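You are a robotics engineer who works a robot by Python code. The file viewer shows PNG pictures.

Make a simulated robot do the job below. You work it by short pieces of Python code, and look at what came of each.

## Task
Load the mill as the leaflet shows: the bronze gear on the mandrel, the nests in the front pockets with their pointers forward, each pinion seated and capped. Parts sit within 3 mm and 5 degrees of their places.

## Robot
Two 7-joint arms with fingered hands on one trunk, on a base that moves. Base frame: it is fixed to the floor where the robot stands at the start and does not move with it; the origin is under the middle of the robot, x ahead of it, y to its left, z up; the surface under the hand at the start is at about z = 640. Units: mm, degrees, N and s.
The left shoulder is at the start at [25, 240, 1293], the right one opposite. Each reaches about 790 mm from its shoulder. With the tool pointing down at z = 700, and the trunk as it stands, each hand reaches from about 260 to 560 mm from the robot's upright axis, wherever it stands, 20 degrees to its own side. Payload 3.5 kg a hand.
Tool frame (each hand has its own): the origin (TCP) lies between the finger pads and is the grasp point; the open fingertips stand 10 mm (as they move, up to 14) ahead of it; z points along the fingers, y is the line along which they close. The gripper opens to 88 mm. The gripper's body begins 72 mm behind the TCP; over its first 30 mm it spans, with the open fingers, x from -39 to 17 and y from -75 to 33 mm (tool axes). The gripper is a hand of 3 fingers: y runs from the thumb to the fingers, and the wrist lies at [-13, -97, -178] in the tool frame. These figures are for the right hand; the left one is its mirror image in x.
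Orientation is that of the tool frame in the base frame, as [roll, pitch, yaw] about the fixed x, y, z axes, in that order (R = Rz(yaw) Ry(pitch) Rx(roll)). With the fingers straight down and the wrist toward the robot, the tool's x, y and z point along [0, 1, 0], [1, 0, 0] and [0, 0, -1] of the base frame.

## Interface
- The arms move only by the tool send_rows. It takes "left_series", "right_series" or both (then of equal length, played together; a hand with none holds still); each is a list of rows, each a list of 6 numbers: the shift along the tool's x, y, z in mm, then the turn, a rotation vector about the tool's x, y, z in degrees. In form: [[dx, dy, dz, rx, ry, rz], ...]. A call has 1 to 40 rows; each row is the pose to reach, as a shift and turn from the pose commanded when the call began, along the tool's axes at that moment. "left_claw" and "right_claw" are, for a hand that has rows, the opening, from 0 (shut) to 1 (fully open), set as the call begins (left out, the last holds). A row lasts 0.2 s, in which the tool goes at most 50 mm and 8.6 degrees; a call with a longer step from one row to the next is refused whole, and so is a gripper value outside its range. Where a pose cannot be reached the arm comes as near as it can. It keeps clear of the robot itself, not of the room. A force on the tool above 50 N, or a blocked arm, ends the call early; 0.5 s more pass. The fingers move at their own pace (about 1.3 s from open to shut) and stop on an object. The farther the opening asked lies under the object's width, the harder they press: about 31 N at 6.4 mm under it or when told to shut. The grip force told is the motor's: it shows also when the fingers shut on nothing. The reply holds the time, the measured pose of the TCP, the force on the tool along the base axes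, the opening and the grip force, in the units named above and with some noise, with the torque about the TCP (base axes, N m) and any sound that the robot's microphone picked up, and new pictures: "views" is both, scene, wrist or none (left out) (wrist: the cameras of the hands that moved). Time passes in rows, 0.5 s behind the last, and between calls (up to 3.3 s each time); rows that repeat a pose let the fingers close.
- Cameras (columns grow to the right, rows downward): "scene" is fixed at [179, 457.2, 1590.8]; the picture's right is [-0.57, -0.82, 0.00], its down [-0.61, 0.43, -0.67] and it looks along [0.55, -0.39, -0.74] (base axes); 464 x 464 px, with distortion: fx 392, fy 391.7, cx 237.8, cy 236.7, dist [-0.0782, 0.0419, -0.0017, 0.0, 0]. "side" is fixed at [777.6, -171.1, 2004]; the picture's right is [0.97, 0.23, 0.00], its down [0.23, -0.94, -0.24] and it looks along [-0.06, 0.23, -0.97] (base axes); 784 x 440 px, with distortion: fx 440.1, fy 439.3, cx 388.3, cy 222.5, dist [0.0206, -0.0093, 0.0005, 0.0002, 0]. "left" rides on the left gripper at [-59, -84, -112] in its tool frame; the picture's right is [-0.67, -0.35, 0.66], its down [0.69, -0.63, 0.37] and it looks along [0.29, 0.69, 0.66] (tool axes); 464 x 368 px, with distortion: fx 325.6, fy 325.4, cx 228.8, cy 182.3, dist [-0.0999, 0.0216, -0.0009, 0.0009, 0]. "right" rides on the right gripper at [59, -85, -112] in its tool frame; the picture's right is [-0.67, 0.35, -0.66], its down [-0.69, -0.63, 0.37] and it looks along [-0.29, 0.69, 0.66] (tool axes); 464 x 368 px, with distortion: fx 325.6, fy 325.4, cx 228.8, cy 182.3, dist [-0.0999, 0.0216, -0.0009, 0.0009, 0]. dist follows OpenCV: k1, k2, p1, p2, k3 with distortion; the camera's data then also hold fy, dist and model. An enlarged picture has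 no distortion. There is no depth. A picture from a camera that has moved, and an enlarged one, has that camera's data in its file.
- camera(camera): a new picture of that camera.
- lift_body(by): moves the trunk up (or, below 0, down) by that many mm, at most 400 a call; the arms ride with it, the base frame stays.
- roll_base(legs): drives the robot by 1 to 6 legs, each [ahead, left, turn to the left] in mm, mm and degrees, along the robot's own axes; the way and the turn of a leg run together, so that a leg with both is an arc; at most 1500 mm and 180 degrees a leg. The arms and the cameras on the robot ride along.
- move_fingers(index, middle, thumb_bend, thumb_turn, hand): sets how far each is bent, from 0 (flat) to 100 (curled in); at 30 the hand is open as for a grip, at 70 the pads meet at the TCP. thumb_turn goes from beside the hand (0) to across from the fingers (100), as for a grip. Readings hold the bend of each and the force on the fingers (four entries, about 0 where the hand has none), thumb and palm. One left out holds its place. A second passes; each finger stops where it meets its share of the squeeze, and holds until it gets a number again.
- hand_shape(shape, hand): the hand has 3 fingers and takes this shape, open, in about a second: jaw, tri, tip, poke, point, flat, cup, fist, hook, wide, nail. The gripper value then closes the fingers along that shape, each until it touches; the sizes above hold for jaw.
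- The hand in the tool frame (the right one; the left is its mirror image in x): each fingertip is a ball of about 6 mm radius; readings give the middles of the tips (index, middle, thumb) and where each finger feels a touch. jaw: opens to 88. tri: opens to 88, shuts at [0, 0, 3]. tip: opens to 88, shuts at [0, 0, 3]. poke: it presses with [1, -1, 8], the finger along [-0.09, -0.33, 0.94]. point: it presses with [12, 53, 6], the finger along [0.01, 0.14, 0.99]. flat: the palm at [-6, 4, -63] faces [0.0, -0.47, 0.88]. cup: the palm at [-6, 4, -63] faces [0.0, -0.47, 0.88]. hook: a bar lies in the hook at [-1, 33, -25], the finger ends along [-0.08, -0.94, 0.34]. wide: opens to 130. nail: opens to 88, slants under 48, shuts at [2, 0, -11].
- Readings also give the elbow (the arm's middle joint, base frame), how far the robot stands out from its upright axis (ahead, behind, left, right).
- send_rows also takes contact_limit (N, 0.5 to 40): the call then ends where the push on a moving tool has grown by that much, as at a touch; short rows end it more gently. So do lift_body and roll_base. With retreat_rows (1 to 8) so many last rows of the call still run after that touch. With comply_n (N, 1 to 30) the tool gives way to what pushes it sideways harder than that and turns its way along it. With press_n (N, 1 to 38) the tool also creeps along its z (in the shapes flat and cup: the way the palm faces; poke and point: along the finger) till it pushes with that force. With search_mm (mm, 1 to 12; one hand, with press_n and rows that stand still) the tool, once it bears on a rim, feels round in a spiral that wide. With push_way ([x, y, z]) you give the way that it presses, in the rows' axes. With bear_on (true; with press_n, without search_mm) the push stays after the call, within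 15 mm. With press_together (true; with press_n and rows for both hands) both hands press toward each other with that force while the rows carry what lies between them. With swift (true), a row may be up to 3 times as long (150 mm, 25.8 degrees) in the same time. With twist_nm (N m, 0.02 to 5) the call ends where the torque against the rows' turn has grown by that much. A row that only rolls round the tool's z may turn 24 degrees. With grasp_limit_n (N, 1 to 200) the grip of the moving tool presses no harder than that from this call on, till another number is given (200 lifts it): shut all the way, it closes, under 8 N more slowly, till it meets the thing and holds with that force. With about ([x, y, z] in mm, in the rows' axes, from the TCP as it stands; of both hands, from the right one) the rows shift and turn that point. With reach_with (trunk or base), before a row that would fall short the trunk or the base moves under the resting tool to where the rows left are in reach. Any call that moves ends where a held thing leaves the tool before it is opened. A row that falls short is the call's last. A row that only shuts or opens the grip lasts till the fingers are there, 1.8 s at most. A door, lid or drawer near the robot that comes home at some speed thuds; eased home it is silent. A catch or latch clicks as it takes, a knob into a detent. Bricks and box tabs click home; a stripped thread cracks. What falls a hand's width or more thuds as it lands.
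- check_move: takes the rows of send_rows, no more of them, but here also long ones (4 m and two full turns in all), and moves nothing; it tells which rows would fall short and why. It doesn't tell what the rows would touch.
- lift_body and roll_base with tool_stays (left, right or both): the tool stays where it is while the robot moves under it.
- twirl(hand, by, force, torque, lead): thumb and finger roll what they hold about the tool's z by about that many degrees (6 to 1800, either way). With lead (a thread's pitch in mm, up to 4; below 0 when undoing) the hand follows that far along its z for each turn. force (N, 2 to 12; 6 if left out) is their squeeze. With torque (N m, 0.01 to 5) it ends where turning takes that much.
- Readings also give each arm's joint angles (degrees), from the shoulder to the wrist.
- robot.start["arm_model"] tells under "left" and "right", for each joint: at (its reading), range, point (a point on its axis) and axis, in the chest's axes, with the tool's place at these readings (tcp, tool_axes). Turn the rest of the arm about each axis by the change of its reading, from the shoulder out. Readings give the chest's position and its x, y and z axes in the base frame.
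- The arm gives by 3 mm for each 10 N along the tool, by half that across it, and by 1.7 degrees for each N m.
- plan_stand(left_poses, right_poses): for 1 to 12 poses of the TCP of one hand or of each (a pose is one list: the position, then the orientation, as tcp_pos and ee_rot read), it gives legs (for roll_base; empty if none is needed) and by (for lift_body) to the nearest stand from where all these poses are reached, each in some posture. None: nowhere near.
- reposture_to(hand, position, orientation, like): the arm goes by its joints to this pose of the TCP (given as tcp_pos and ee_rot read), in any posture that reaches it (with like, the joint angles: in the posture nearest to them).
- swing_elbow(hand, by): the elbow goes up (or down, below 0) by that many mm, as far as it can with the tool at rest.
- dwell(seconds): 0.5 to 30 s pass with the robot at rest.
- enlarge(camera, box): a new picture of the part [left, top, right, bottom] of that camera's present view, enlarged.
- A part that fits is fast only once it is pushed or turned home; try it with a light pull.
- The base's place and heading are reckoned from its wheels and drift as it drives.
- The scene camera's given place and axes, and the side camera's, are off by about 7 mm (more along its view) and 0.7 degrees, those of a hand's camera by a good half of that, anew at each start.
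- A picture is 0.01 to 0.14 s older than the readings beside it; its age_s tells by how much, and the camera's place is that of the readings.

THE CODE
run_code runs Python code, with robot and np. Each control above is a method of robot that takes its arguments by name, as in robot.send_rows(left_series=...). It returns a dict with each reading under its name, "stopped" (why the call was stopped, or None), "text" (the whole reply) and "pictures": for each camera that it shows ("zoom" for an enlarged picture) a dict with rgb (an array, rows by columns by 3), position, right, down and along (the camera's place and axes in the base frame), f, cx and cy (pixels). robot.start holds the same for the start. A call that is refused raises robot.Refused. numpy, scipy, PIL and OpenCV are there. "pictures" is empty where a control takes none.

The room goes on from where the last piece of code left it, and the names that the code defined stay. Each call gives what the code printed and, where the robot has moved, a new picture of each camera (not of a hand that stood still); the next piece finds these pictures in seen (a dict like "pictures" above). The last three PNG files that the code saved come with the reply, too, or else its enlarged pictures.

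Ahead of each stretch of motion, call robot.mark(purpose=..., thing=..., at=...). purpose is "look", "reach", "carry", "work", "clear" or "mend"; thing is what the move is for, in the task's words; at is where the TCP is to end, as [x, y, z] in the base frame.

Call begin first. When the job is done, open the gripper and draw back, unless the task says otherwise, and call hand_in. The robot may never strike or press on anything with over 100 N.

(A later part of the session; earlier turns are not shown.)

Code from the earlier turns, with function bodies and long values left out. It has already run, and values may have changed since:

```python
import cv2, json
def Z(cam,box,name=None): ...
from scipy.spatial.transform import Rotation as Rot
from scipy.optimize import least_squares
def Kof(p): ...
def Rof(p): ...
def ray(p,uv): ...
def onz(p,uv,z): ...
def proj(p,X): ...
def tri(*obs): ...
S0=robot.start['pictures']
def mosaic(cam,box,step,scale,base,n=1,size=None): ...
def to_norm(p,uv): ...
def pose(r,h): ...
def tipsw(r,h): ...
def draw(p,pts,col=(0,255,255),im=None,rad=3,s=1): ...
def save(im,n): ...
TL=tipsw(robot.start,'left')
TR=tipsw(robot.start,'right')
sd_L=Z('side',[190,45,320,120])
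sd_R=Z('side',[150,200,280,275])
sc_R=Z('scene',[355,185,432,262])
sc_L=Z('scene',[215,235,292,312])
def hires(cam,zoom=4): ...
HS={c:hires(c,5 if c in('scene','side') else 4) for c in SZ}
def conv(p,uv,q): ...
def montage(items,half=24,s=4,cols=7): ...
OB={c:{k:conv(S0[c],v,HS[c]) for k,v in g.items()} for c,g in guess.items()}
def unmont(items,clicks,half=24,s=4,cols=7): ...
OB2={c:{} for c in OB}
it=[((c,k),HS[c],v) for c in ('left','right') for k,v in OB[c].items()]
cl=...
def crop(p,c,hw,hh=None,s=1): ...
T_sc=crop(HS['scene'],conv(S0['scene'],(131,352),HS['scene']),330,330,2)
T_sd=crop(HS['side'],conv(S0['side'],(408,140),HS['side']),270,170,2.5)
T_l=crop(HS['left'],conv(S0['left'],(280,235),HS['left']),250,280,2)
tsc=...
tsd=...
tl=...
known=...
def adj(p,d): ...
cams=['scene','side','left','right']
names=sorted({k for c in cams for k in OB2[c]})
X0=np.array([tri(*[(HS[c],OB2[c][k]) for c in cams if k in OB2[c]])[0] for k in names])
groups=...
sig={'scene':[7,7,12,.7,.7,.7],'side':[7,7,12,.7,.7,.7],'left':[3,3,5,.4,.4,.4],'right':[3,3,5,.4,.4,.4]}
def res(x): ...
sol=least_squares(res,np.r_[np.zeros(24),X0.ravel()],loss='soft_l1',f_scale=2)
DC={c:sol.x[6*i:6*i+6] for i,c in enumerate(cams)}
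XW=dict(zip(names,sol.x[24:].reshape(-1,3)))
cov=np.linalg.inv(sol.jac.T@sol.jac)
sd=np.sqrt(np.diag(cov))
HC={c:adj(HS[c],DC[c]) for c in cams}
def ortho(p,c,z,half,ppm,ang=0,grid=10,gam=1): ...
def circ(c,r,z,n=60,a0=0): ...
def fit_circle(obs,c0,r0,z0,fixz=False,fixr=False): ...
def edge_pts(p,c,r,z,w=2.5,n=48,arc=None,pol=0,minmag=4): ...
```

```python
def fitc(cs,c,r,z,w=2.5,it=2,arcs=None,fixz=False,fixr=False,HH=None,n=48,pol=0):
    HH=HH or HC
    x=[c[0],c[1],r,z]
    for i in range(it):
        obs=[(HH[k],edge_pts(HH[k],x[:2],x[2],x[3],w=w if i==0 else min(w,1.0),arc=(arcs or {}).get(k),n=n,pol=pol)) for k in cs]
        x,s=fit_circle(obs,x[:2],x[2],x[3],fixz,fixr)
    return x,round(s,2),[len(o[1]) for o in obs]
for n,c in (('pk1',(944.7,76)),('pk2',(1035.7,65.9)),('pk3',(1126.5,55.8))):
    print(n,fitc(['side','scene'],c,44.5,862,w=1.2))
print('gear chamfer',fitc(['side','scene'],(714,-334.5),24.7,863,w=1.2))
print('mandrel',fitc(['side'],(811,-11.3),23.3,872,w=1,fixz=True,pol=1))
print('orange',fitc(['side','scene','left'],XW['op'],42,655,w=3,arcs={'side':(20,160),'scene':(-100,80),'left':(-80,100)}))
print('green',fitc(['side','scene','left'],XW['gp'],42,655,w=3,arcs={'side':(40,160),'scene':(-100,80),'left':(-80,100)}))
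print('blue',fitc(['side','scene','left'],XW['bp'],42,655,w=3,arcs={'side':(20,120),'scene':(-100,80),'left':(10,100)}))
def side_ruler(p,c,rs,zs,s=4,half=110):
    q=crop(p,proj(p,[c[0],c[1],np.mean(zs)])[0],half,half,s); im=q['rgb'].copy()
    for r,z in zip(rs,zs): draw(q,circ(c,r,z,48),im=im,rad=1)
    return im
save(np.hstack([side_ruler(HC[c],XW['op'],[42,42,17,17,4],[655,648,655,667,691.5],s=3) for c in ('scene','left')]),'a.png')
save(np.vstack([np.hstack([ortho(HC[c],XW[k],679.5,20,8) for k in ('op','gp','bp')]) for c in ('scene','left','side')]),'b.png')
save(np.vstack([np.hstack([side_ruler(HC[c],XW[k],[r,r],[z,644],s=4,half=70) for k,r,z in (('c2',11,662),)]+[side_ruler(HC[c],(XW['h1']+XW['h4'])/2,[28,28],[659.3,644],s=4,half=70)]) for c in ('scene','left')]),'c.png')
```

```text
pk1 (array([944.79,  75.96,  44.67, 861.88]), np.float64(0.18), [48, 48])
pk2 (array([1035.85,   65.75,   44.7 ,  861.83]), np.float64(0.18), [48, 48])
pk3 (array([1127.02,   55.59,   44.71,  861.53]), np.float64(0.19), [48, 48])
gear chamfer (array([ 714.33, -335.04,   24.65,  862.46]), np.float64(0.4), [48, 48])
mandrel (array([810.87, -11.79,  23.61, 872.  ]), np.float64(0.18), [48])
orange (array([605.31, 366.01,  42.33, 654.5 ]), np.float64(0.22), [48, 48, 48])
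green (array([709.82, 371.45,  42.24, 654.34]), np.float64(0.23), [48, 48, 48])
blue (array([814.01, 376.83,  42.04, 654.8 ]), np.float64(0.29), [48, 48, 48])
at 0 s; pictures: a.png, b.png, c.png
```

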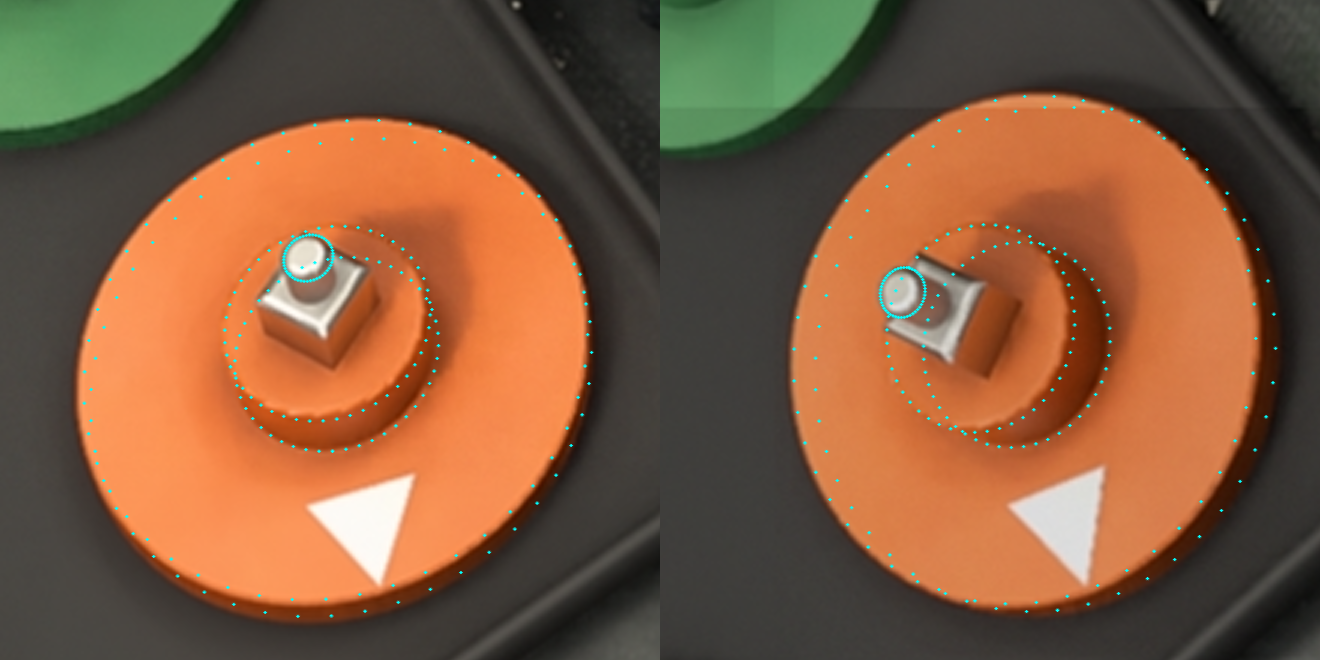

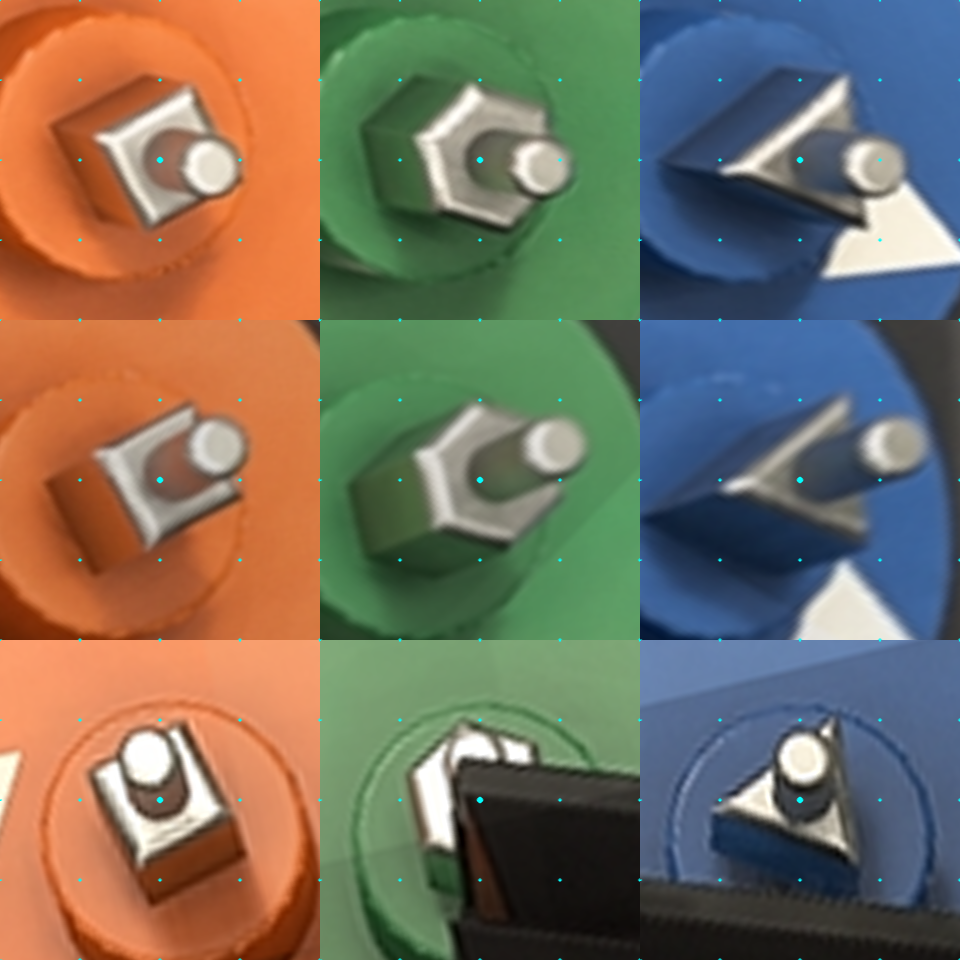

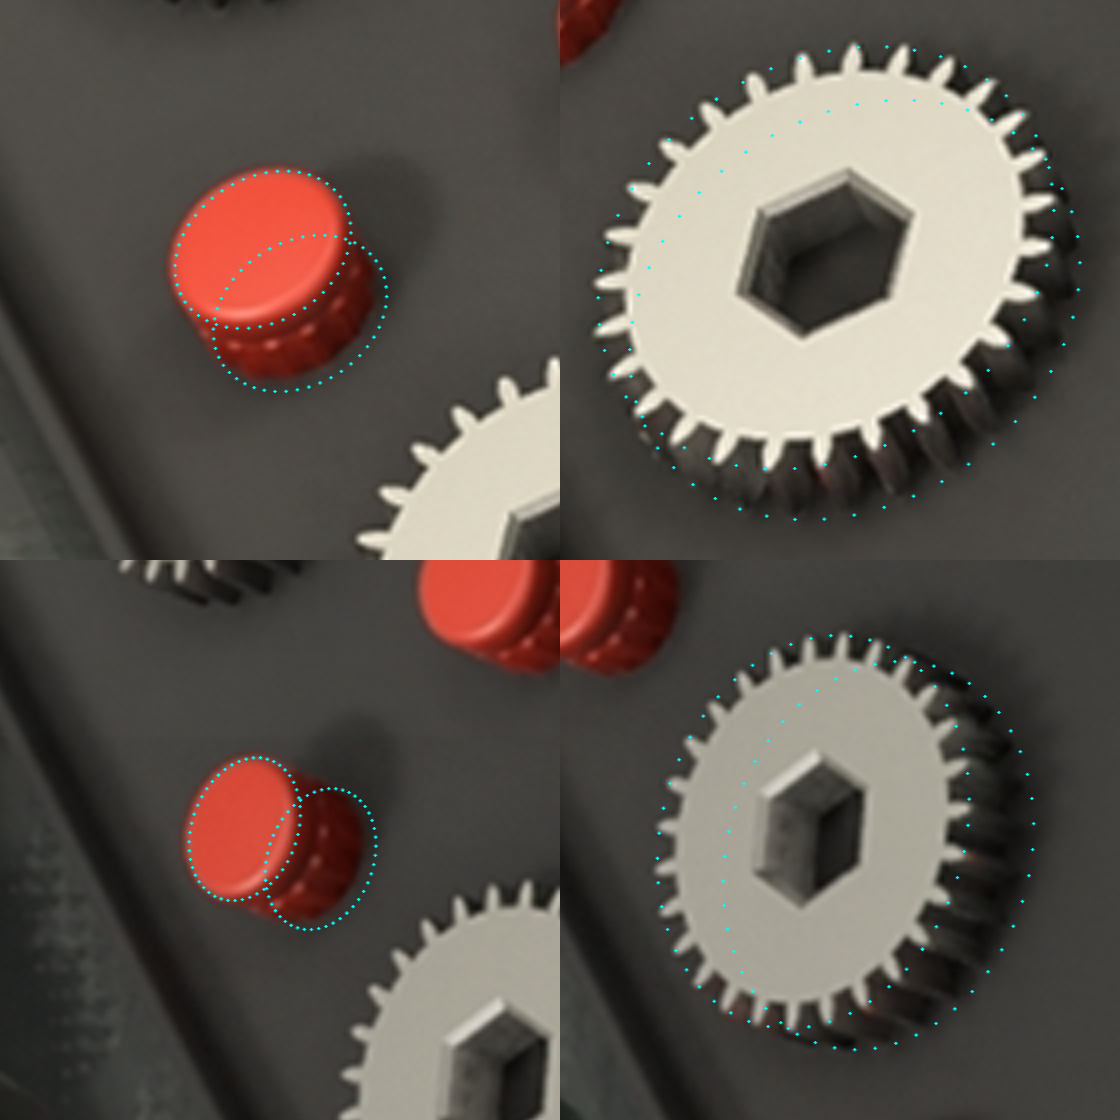

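```python
C0={c:adj(S0[c],DC[c]) for c in cams}
def sd2(u): return (C0['side'],((u[0]+.5)/2-.5,(u[1]+.5)/2-.5))
def sc2(u): return (C0['scene'],((u[0]+.5)/2.5-.5,(u[1]+.5)/2.5-.5))
print('pan far front corner',*tri(sd2((1383,356)),sc2((24,427))))
for z in (690,700,710):
    print(z,'pan near front',onz(*sd2((675,128)),z),'near back',onz(*sd2((420,708)),z))
print('table corner near front',*tri(sd2((789,337)),sc2((437,695))))
print('table corner far front',*tri(sd2((1145,456)),sc2((284,402))))
print('saddle corner',*tri(sd2((752,333)),sc2((455,795))))
print('head screw',*tri(sd2((992,834)),sc2((711,46))))
print('leaf top far',*tri(sd2((1388,448)),sc2((153,288))))
print('base front corner',onz(*sd2((535,430)),150),onz(*sd2((465,592)),150))
a=crop(HC['scene'],conv(S0['scene'],(330,120),HS['scene']),750,650,0.9)
save(((a['rgb']/255.)**0.55*255).astype(np.uint8),'a.png')
b=crop(HC['side'],conv(S0['side'],(430,360),HS['side']),1300,450,0.6)
save(((b['rgb']/255.)**0.55*255).astype(np.uint8),'b.png')
c_=crop(HC['right'],conv(S0['right'],(232,184),HS['right']),1000,800,0.65)
save(((c_['rgb']/255.)**0.55*255).astype(np.uint8),'c.png')
```

```text
pan far front corner [1591.99  506.99  690.41] [1.68 1.68]
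690 pan near front [410.92 640.74 690.  ] near back [ 303.67 -348.23  690.  ]
700 pan near front [413.75 634.56 700.  ] near back [ 307.32 -346.86  700.  ]
710 pan near front [416.58 628.39 710.  ] near back [ 310.96 -345.5   710.  ]
table corner near front [695.05 264.58 843.38] [0.42 0.42]
table corner far front [1197.88  208.55  852.9 ] [0.4 0.4]
saddle corner [634.01 287.68 764.14] [0.17 0.17]
head screw [ 978.14 -256.68 1250.1 ] [0.33 0.33]
leaf top far [1478.23  275.14  900.89] [0.52 0.52]
base front corner [156.71 185.55 150.  ] [ 120.41 -181.62  150.  ]
at 0 s; pictures: a.png, b.png, c.png
```

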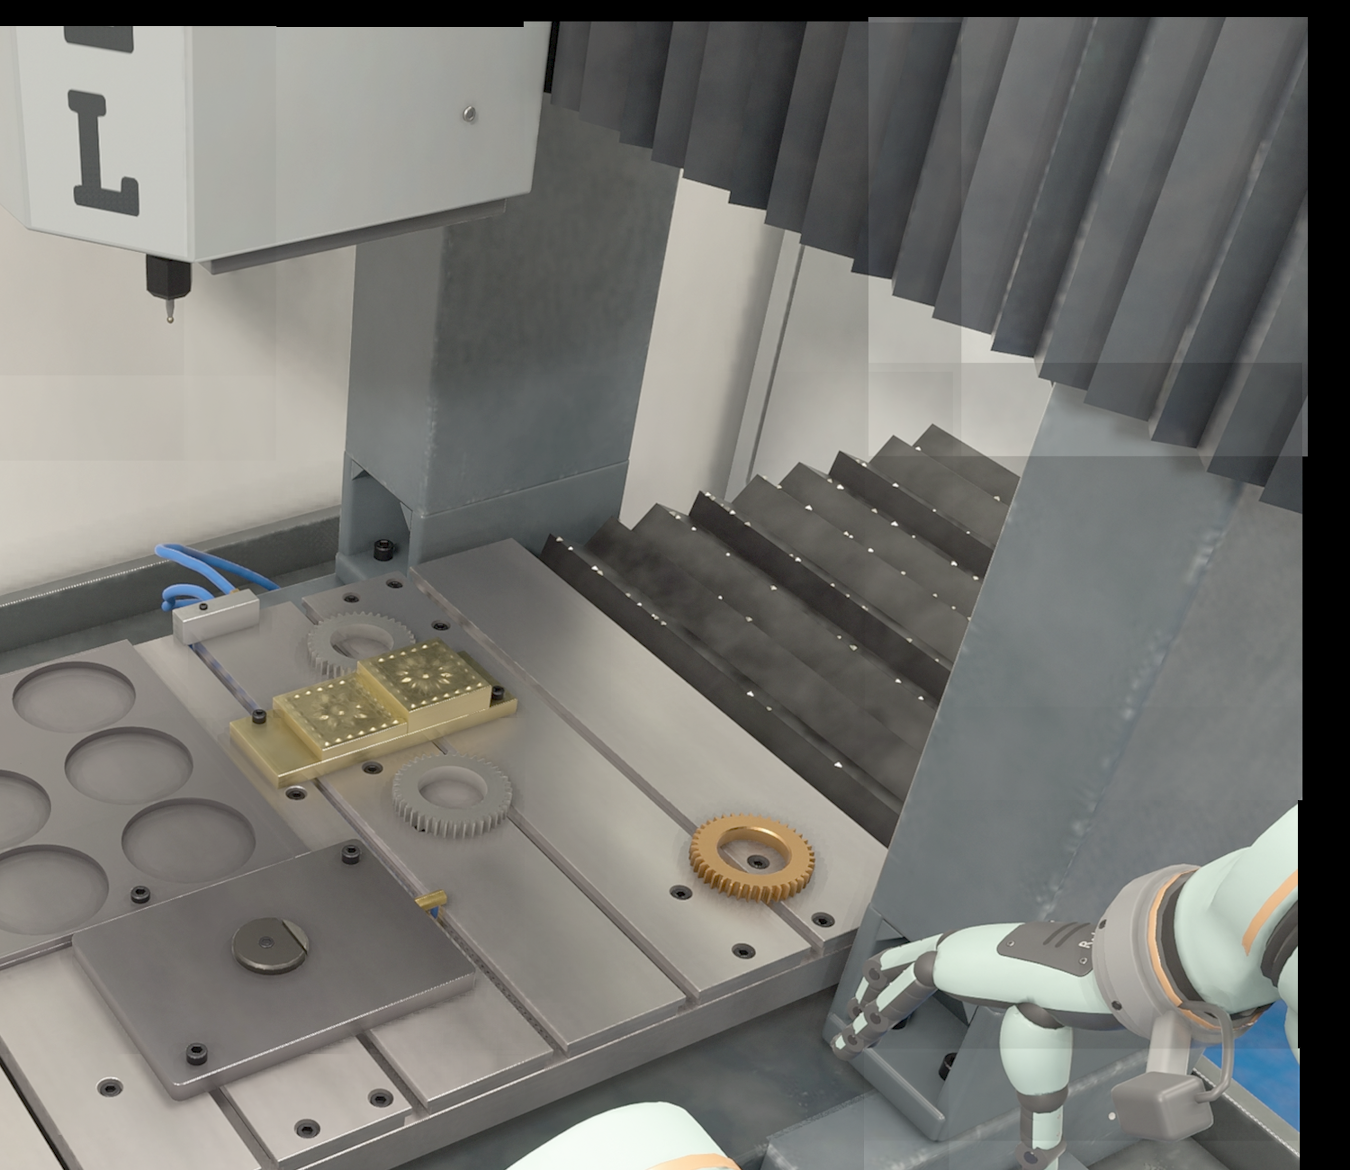

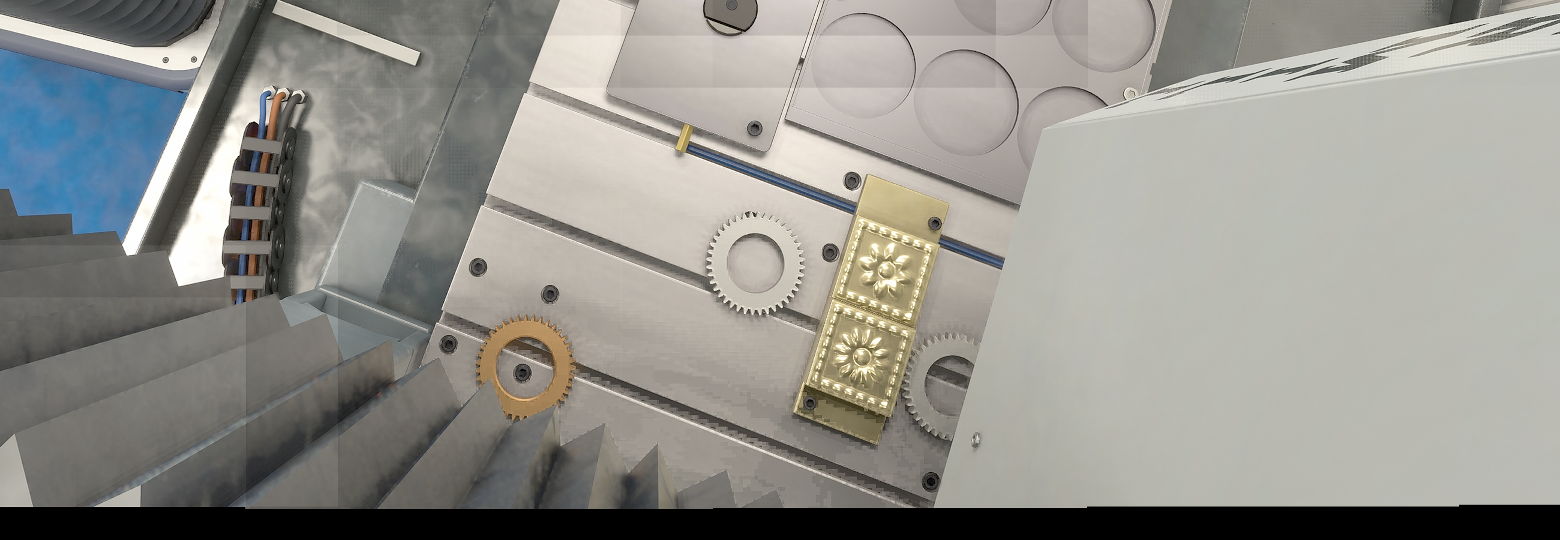

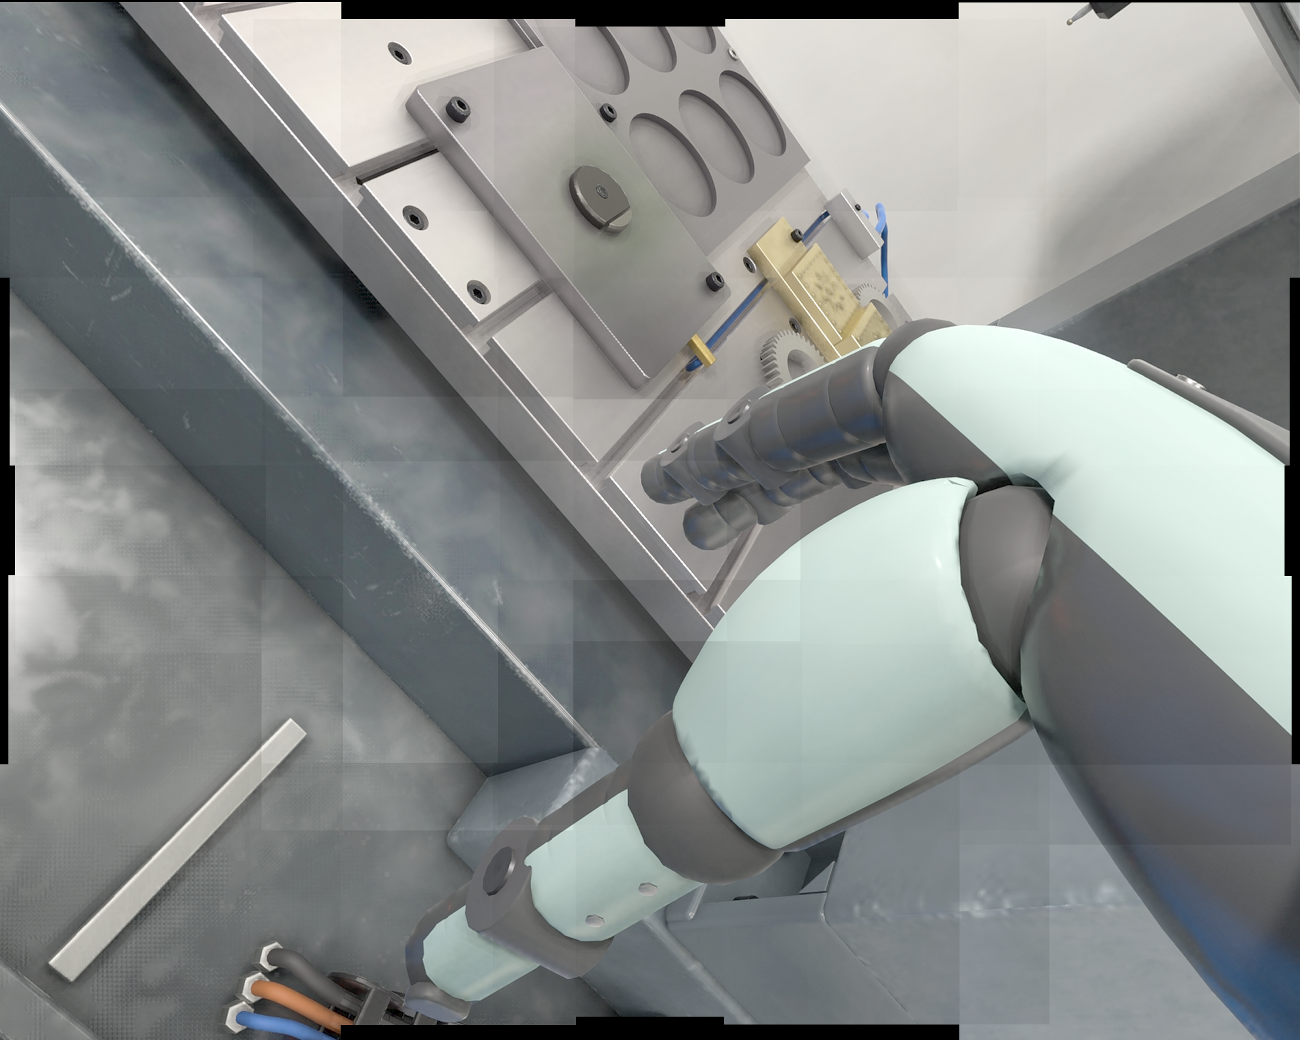

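```python
MA=np.degrees(np.arctan2(55.59-75.96,1127.02-944.79)); print(MA)
RM=Rot.from_euler('z',MA,degrees=True).as_matrix()
def toM(X): return (np.array(X))@RM
def frM(X): return np.array(X)@RM.T
def onplane(p,uv,ax,val):
    o,v=ray(p,uv);o=toM(o);v=toM(v); return o+v*(val-o[ax])/v[ax]
def T(n,*o):
    X,e=tri(*o); print(n,X,'M',toM(X),e); return X
T('probe tip',(a,(170,320)),(c_,(1070,23)))
T('head corner',(a,(193,262)),(b,(1043,128)))
T('col foot L',(a,(826,1030)),(b,(425,338)))
T('col foot R',(a,(945,1130)),(b,(320,288)),(c_,(700,985)))
T('col gusset top R',(a,(1000,1012)),(c_,(825,915)))
T('bellow tip',(a,(1040,378)),(b,(440,358)))
T('bellow tip',(a,(1040,378)),(b,(500,380)))
T('bellow tip',(a,(1040,378)),(b,(393,342)))
T('bellow tip',(a,(992,350)),(b,(440,358)))
T('bellow tip',(a,(934,317)),(b,(500,380)))
T('bellow tip',(a,(1086,403)),(b,(393,342)))
for n,X in [('gear',(714.3,-335,862)),('mandrel',(810.9,-11.8,872)),('pk1',(944.8,76,862)),('pk3',(1127,55.6,862)),('orange',XW['op']),('blue',XW['bp']),('pan',(411,640,690)),('pan',(303.7,-348,690)),('pan',(1592,507,690)),('tabl',(695,264.6,843)),('saddle',(634,287.7,764)),('leaf',(1478,275,901)),('leafb',(1122,535,645))]: print(n,toM(X))
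```

```text
-6.3781487622696345
probe tip [1156.48 -167.62 1089.37] M [1167.94  -38.11 1089.37] [0.14 0.14]
head corner [ 999.53  -83.76 1199.3 ] M [1002.65   27.8  1199.3 ] [0.43 0.43]
col foot L [ 619.5  -342.74  767.63] M [ 653.74 -271.8   767.63] [3.95 3.95]
col foot R [ 506.25 -334.77  777.04] M [ 540.31 -276.46  777.04] [ 9.3  12.97 22.26]
col gusset top R [ 506.68 -316.07  891.99] M [ 538.66 -257.83  891.99] [0.09 0.09]
bellow tip [ 657.06 -312.04 1209.62] M [ 687.66 -237.11 1209.62] [36.2 36.2]
bellow tip [ 680.67 -324.56 1198.98] M [ 712.51 -246.94 1198.98] [50.1 50.1]
bellow tip [ 639.1  -302.62 1218.46] M [ 668.76 -229.75 1218.46] [25.47 25.47]
bellow tip [ 668.46 -303.88 1220.92] M [ 698.08 -227.74 1220.92] [24.5 24.5]
bellow tip [ 705.63 -306.24 1223.28] M [ 735.28 -225.95 1223.28] [23.15 23.15]
bellow tip [ 628.16 -309.89 1208.69] M [ 658.69 -238.19 1208.69] [36.27 36.27]
gear [ 747.09 -253.57  862.  ]
mandrel [807.19  78.36 872.  ]
pk1 [930.51 180.49 862.  ]
pk3 [1113.85  180.45  862.  ]
orange [560.52 430.68 691.56]
blue [766.67 464.78 691.56]
pan [337.36 681.7  690.  ]
pan [ 340.48 -312.11  690.  ]
pan [1525.82  680.72  690.  ]
tabl [661.3  340.17 843.  ]
saddle [598.12 356.35 764.  ]
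leaf [1438.3   437.49  901.  ]
leafb [1055.62  656.33  645.  ]
at 0 s; pictures: none, as the robot has not moved
```

```python
a=crop(HC['scene'],conv(S0['scene'],(380,400),HS['scene']),520,420,1.2)
b=crop(HC['side'],conv(S0['side'],(150,170),HS['side']),800,800,0.8)
c_=crop(HC['left'],conv(S0['left'],(232,184),HS['left']),1000,800,0.65)
for p,n in ((a,'a'),(b,'b'),(c_,'c')): save(((p['rgb']/255.)**0.55*255).astype(np.uint8),n+'.png')
def PM(x,y,z,h):
    # h: heading of tool y (wrist->fingers) in mill axes
    return list(frM([x,y,z]))+[180,0,h+MA+90]
for nm,kw in [('gear R',dict(right_poses=[PM(747,-253.6,858,-45),PM(807,78,873,-20)])),
 ('pockets R',dict(right_poses=[PM(1114,180,875,-70),PM(930,180,875,-90),PM(560,430,660,-100),PM(767,465,660,-90)])),
 ('pockets L',dict(left_poses=[PM(1114,180,875,-90),PM(930,180,875,-90),PM(560,430,660,-150),PM(767,465,660,-120)])),
 ('far L side',dict(left_poses=[PM(1114,180,875,0)]))]:
    try:
        r=robot.plan_stand(**kw); print(nm,r['text'])
    except Exception as e: print(nm,e)
```

```text
gear R legs: [[75.0, 150.0, 0.0], [0.0, 0.0, 15.0]]
by: -300.0
pockets R legs: [[825.0, 825.0, 0.0]]
by: -200.0
pockets L legs: None
by: None
far L side legs: None
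by: None
at 0 s; pictures: scene, side, a.png, b.png, c.png
```

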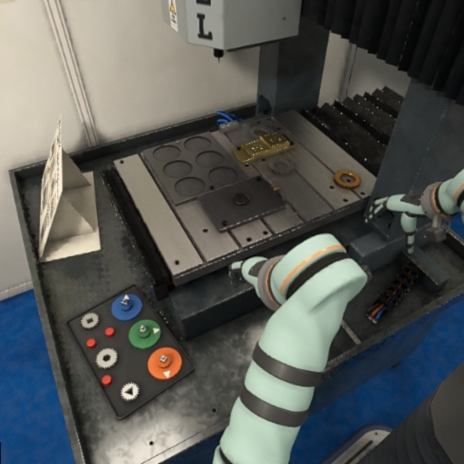

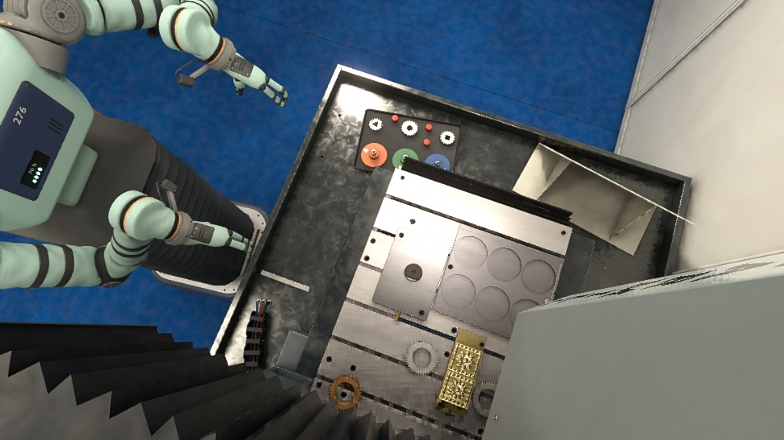

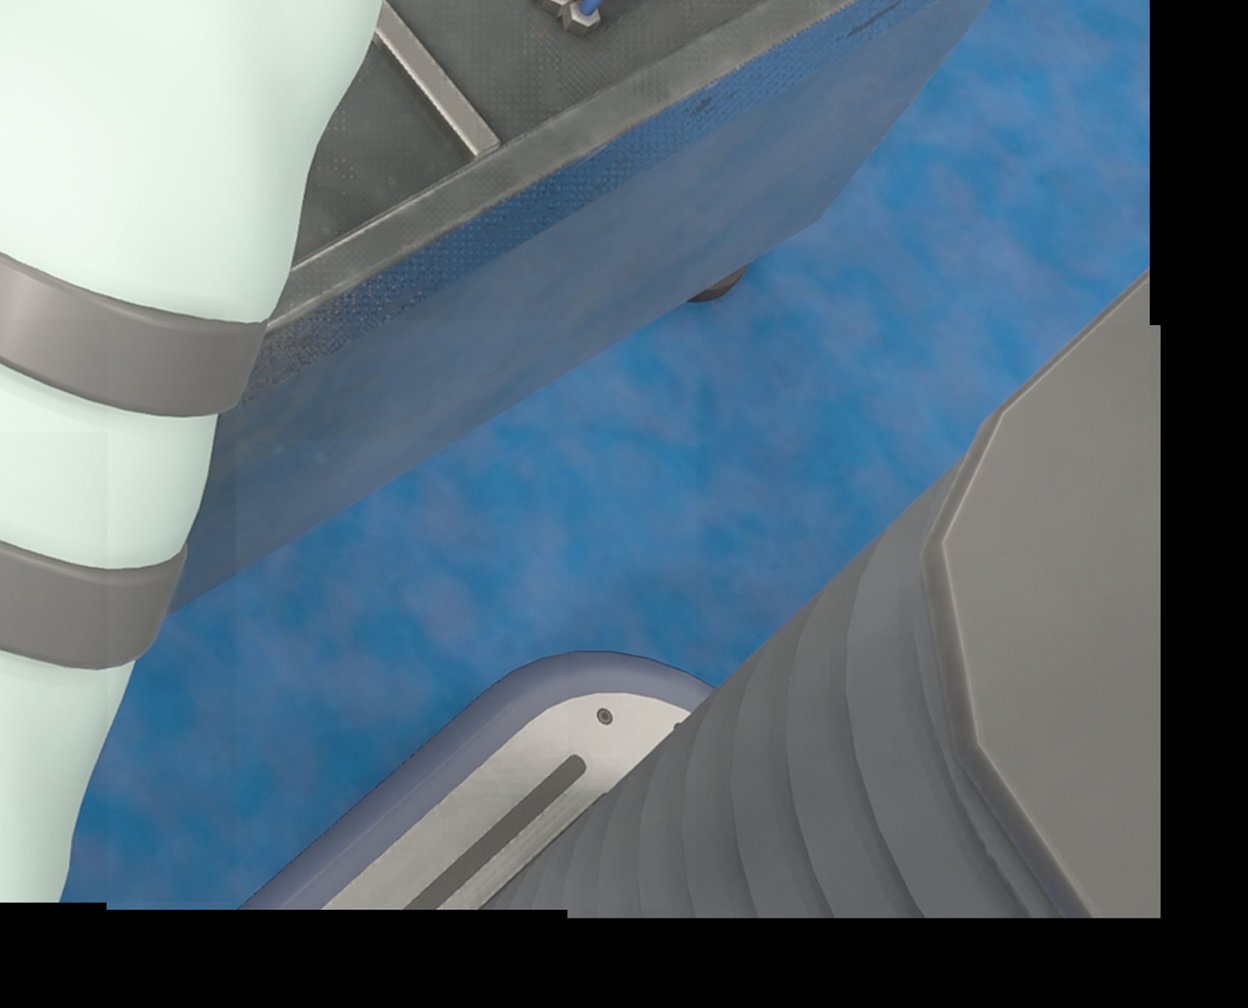

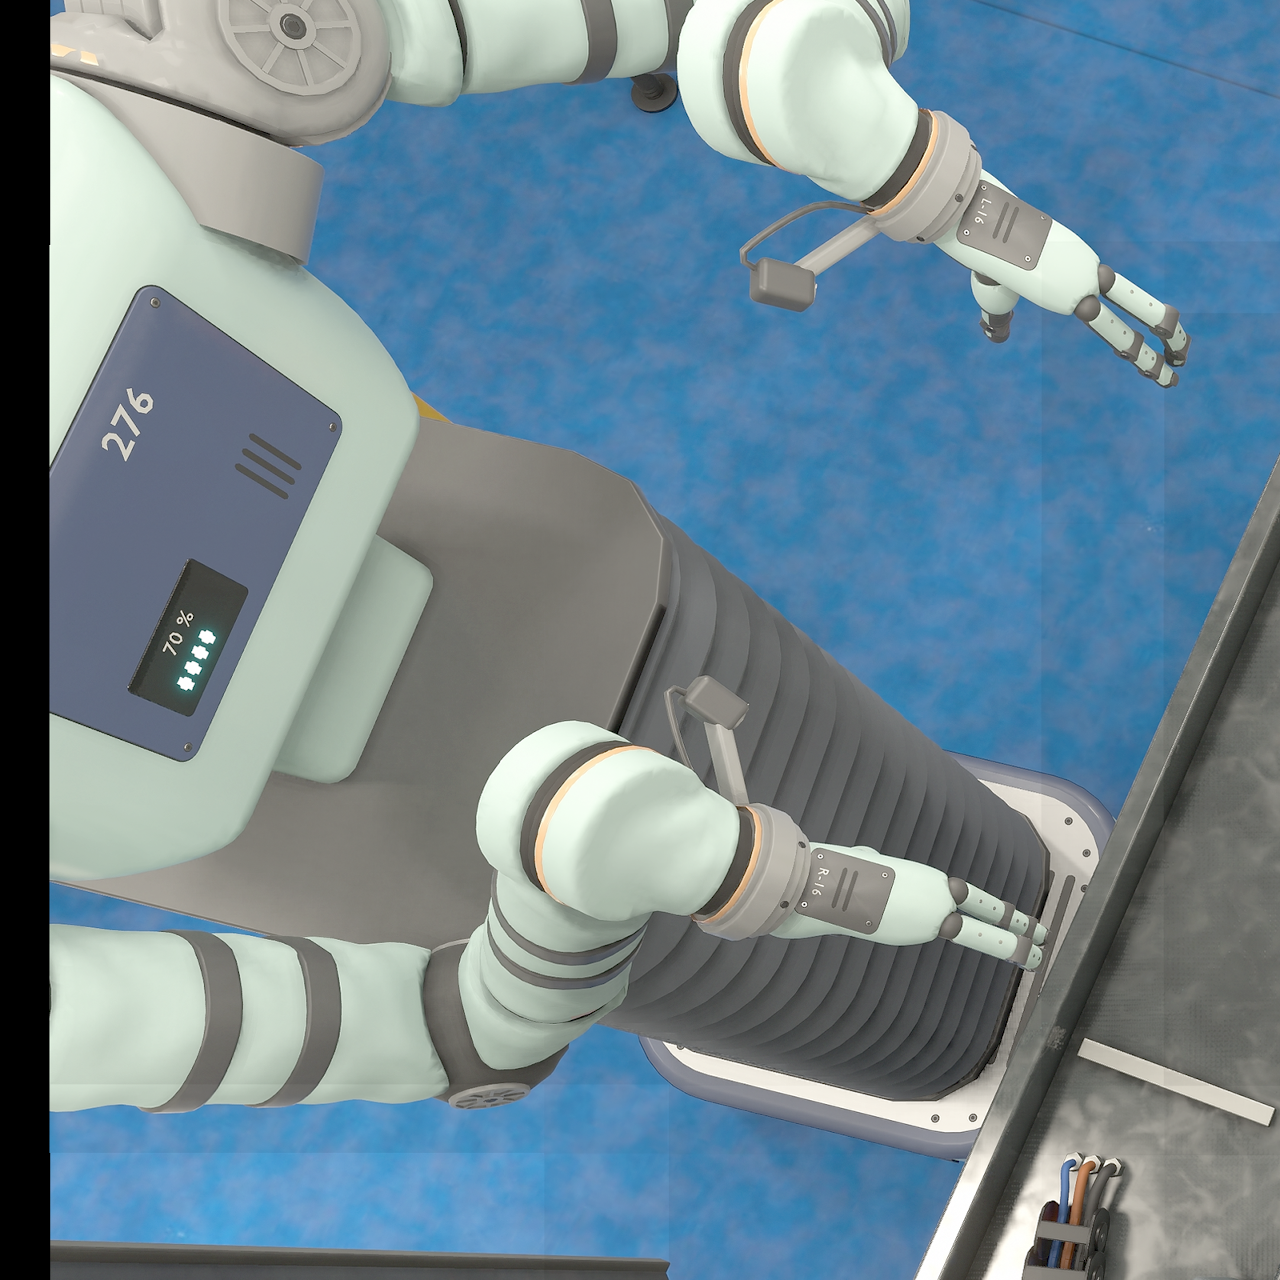

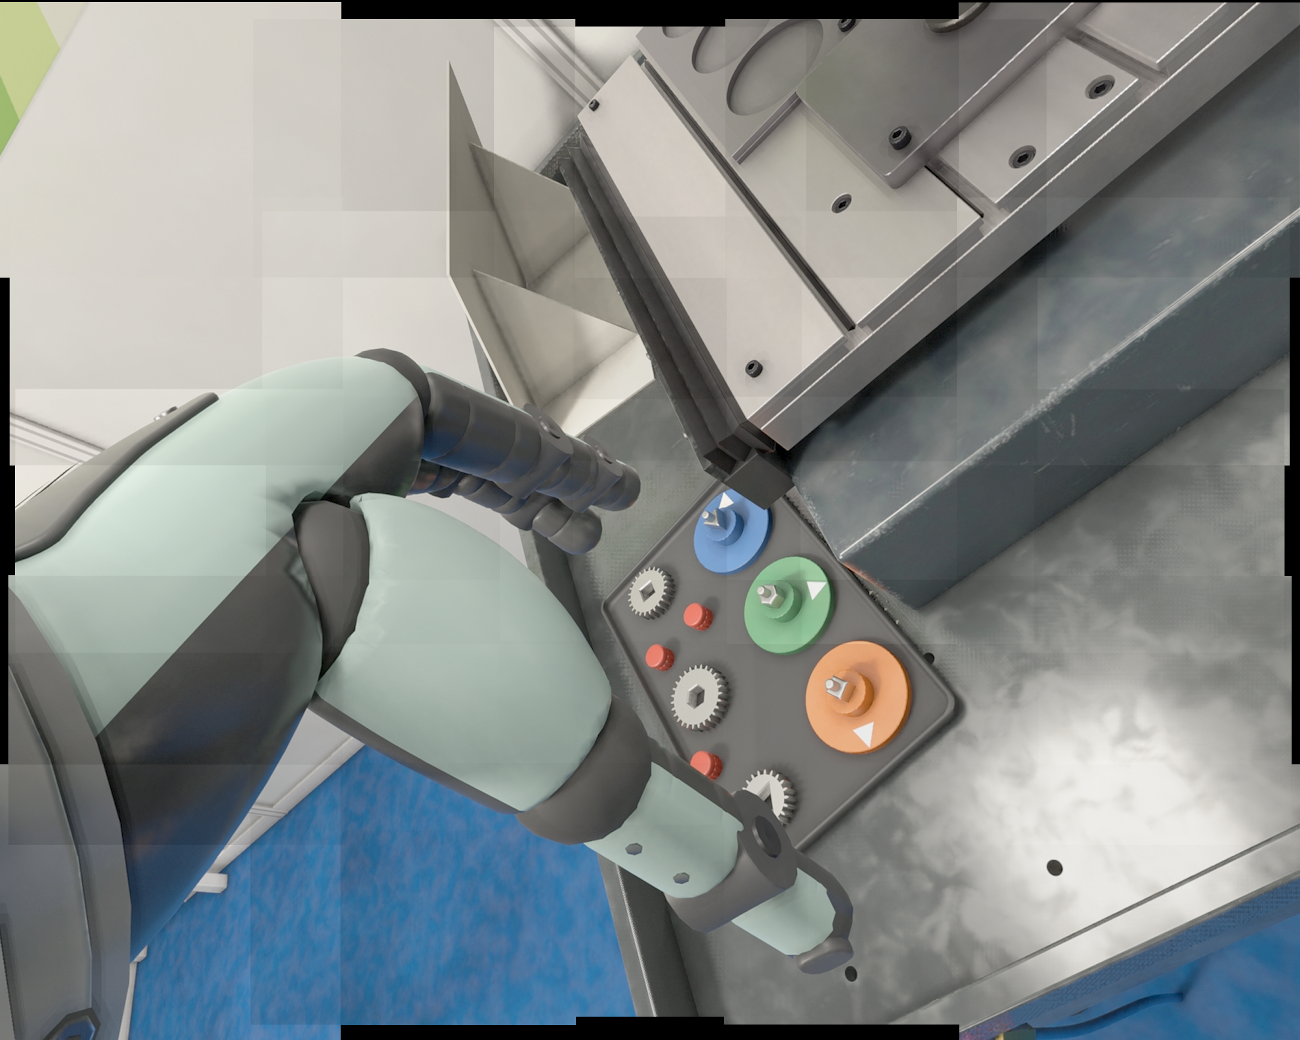

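```python
T('base screw',(a,(604,716)),(b,(973,1117)))
T('col top v',(a,(1003,412)),(b,(660,605)))
T('col top v',(a,(945,542)),(b,(665,540)))
T('col top v',(a,(980,745)),(b,(632,483)))
for z in (100,150,200):
    print(z,[onz(a,u,z)[:2] for u in ((240,905),(490,685),(600,651),(715,687))],[onz(b,u,z)[:2] for u in ((1000,762),(1075,783),(1112,820),(955,1160),(700,1100))])
print('foot',onz(b,(655,92),0),toM(onz(b,(655,92),0)))
print('machine foot',toM(onz(a,(715,292),0)),'cab edge',[toM(onz(a,u,z)) for z in (40,80) for u in ((820,217),(170,612))])
print('cable',[toM(onz(c_,u,5)) for u in ((1030,1032),(1180,997))])
print('wall',[toM(onz(*sd2(u),0)) for u in ((1232,300),(1308,0))], 'floor seen to',[toM(onz(*sd2(u),0)) for u in ((450,0),(900,0))])
print('left cam floor',[toM(onz(c_,u,0)) for u in ((135,1030),(215,885),(360,745),(600,1030))])
z=Z('side',[90,0,200,62]); save(((z['rgb']/255.)**0.6*255).astype(np.uint8),'a.png')
AM=robot.start['arm_model']
def fk(h,q,full=False):
    m=AM[h];R=np.eye(3);t=np.zeros(3);pts=[];axs=[]
    for i in range(7):
        p=R@np.array(m['point'][i])+t; ax=np.array(m['axis'][i]);ax=R@(ax/np.linalg.norm(ax))
        pts.append(p);axs.append(ax)
        Ri=Rot.from_rotvec(ax*np.radians(q[i]-m['at'][i])).as_matrix()
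        R=Ri@R;t=Ri@(t-p)+p
    P=R@np.array(m['tcp'])+t; RR=R@np.array(m['tool_axes']).T
    return (P,RR,np.array(pts),np.array(axs)) if full else (P,RR)
def closest(p1,a1,p2,a2):
    A=np.array([a1,-a2]).T; s=np.linalg.lstsq(A,p2-p1,rcond=None)[0]; return p1+a1*s[0],p2+a2*s[1]
for h in ('left','right'):
    P,R,pts,axs=fk(h,AM[h]['at'],True)
    for i in range(6): print(h,i,*closest(pts[i],axs[i],pts[i+1],axs[i+1]))
    print('ax7 in tool',R.T@axs[6],R.T@(pts[6]-P))
```

```text
base screw [ 168.48 -144.42  242.56] M [ 183.48 -124.81  242.56] [19.08 19.08]
col top v [ 160.14   78.74 1030.79] M [ 150.4    96.04 1030.79] [1.24 1.24]
col top v [ 149.06  117.76 1032.12] M [ 135.05  133.59 1032.12] [1.37 1.37]
col top v [ 116.72  148.05 1031.55] M [  99.55  160.1  1031.55] [1.03 1.03]
100 [array([235.03,  52.33]), array([ 235.33, -149.19]), array([ 210.92, -218.01]), array([ 158.11, -259.3 ])] [array([  5.69, 229.83]), array([ 95.21, 226.19]), array([148.38, 194.84]), array([  97.41, -203.12]), array([-189.12, -206.91])]
150 [array([232.47,  65.96]), array([ 232.77, -128.89]), array([ 209.16, -195.42]), array([ 158.1 , -235.34])] [array([ 26.11, 219.34]), array([113.27, 215.79]), array([165.04, 185.27]), array([ 115.41, -202.22]), array([-163.58, -205.92])]
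200 [array([229.92,  79.59]), array([ 230.2 , -108.58]), array([ 207.4 , -172.83]), array([ 158.1 , -211.39])] [array([ 46.52, 208.85]), array([131.33, 205.4 ]), array([181.71, 175.7 ]), array([ 133.41, -201.33]), array([-138.04, -204.92])]
foot [-760.3  1016.77    0.  ] [-868.54  926.02    0.  ]
machine foot [ 385.85 -474.15    0.  ] cab edge [array([ 384.83, -555.92,   40.  ]), array([385.25,   4.43,  40.  ]), array([ 377.7 , -529.55,   80.  ]), array([378.11,  16.51,  80.  ])]
cable [array([384.14, 656.06,   5.  ]), array([357.54, 478.45,   5.  ])]
wall [array([1543.09, 1104.41,    0.  ]), array([1535.57, 2011.26,    0.  ])] floor seen to [array([-605.97, 1235.66,    0.  ]), array([ 518.29, 1646.89,    0.  ])]
left cam floor [array([1266.2, 3148.3,    0. ]), array([1507.09, 2717.59,    0.  ]), array([1548.38, 1970.92,    0.  ]), array([ 629.78, 1345.9 ,    0.  ])]
left 0 [ 37.97 233.09  20.4 ] [ 46.49 238.4    3.3 ]
left 1 [ 46.55 238.39   3.32] [ 46.55 238.38   3.31]
left 2 [ 157.64  454.99 -173.94] [ 184.3  448.8 -164.8]
left 3 [ 184.3   448.81 -164.79] [ 211.12  458.44 -169.67]
left 4 [313.87 266.12  15.24] [313.87 266.09  15.21]
left 5 [313.89 266.09  15.21] [313.89 266.15  15.22]
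ax7 in tool [ 0.  -0.6 -0.8] [  12.66  -63.76 -133.92]
right 0 [  37.97 -235.95   19.97] [  45.49 -241.4     2.3 ]
right 1 [  45.47 -241.4     2.29] [  45.46 -241.36    2.29]
right 2 [ 148.26 -193.82 -276.71] [ 171.18 -179.96 -265.9 ]
right 3 [ 171.22 -180.04 -265.9 ] [ 192.37 -168.4  -281.76]
right 4 [323.42 -81.2  -43.1 ] [323.42 -81.2  -43.1 ]
right 5 [323.32 -81.18 -43.11] [323.31 -81.21 -43.11]
ax7 in tool [-0.   0.6  0.8] [ -12.65  -63.82 -133.86]
at 0 s; pictures: a.png
```

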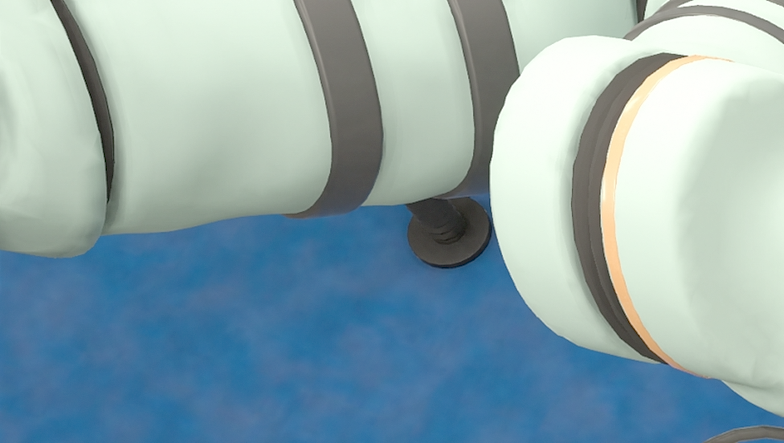

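```python
def Rh(h):
    """tool down, tool y along heading h (deg)"""
    return Rot.from_euler('xyz',[180,0,h+90],degrees=True).as_matrix()
def rel(P0,R0,P,R):
    return list(R0.T@(np.array(P)-P0))+list(np.degrees(Rot.from_matrix(R0.T@R).as_rotvec()))
P0,R0=pose(robot.start,'right')
r=robot.check_move(right_series=[rel(P0,R0,[400,-500,1100],Rh(-40)),rel(P0,R0,[100,-800,1070],Rh(-80)),rel(P0,R0,[-150,-560,860],Rh(20))])
print(r)
r=robot.check_move(right_series=[rel(P0,R0,[400,-500,1100],Rh(-40))])
print(r)
import os; print(os.cpu_count())
try:
    import numba; print('numba')
except Exception as e: print(e)
```

```text
{'stopped': None, 'text': 'every row is in reach\nright fingertips at the last pose, as now bent (base frame): [[-106.0, -540.0, 859.0], [-100.0, -553.0, 858.0], [-197.0, -579.0, 860.0]]', 'every row is in reach': '', 'right fingertips at the last pose, as now bent (base frame)': [[-106.0, -540.0, 859.0], [-100.0, -553.0, 858.0], [-197.0, -579.0, 860.0]], 'pictures': {}}
{'stopped': None, 'text': 'every row is in reach\nright fingertips at the last pose, as now bent (base frame): [[440.0, -528.0, 1099.0], [432.0, -540.0, 1098.0], [361.0, -469.0, 1100.0]]', 'every row is in reach': '', 'right fingertips at the last pose, as now bent (base frame)': [[440.0, -528.0, 1099.0], [432.0, -540.0, 1098.0], [361.0, -469.0, 1100.0]], 'pictures': {}}
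2
No module named 'numba'
at 0 s; pictures: scene, side
```

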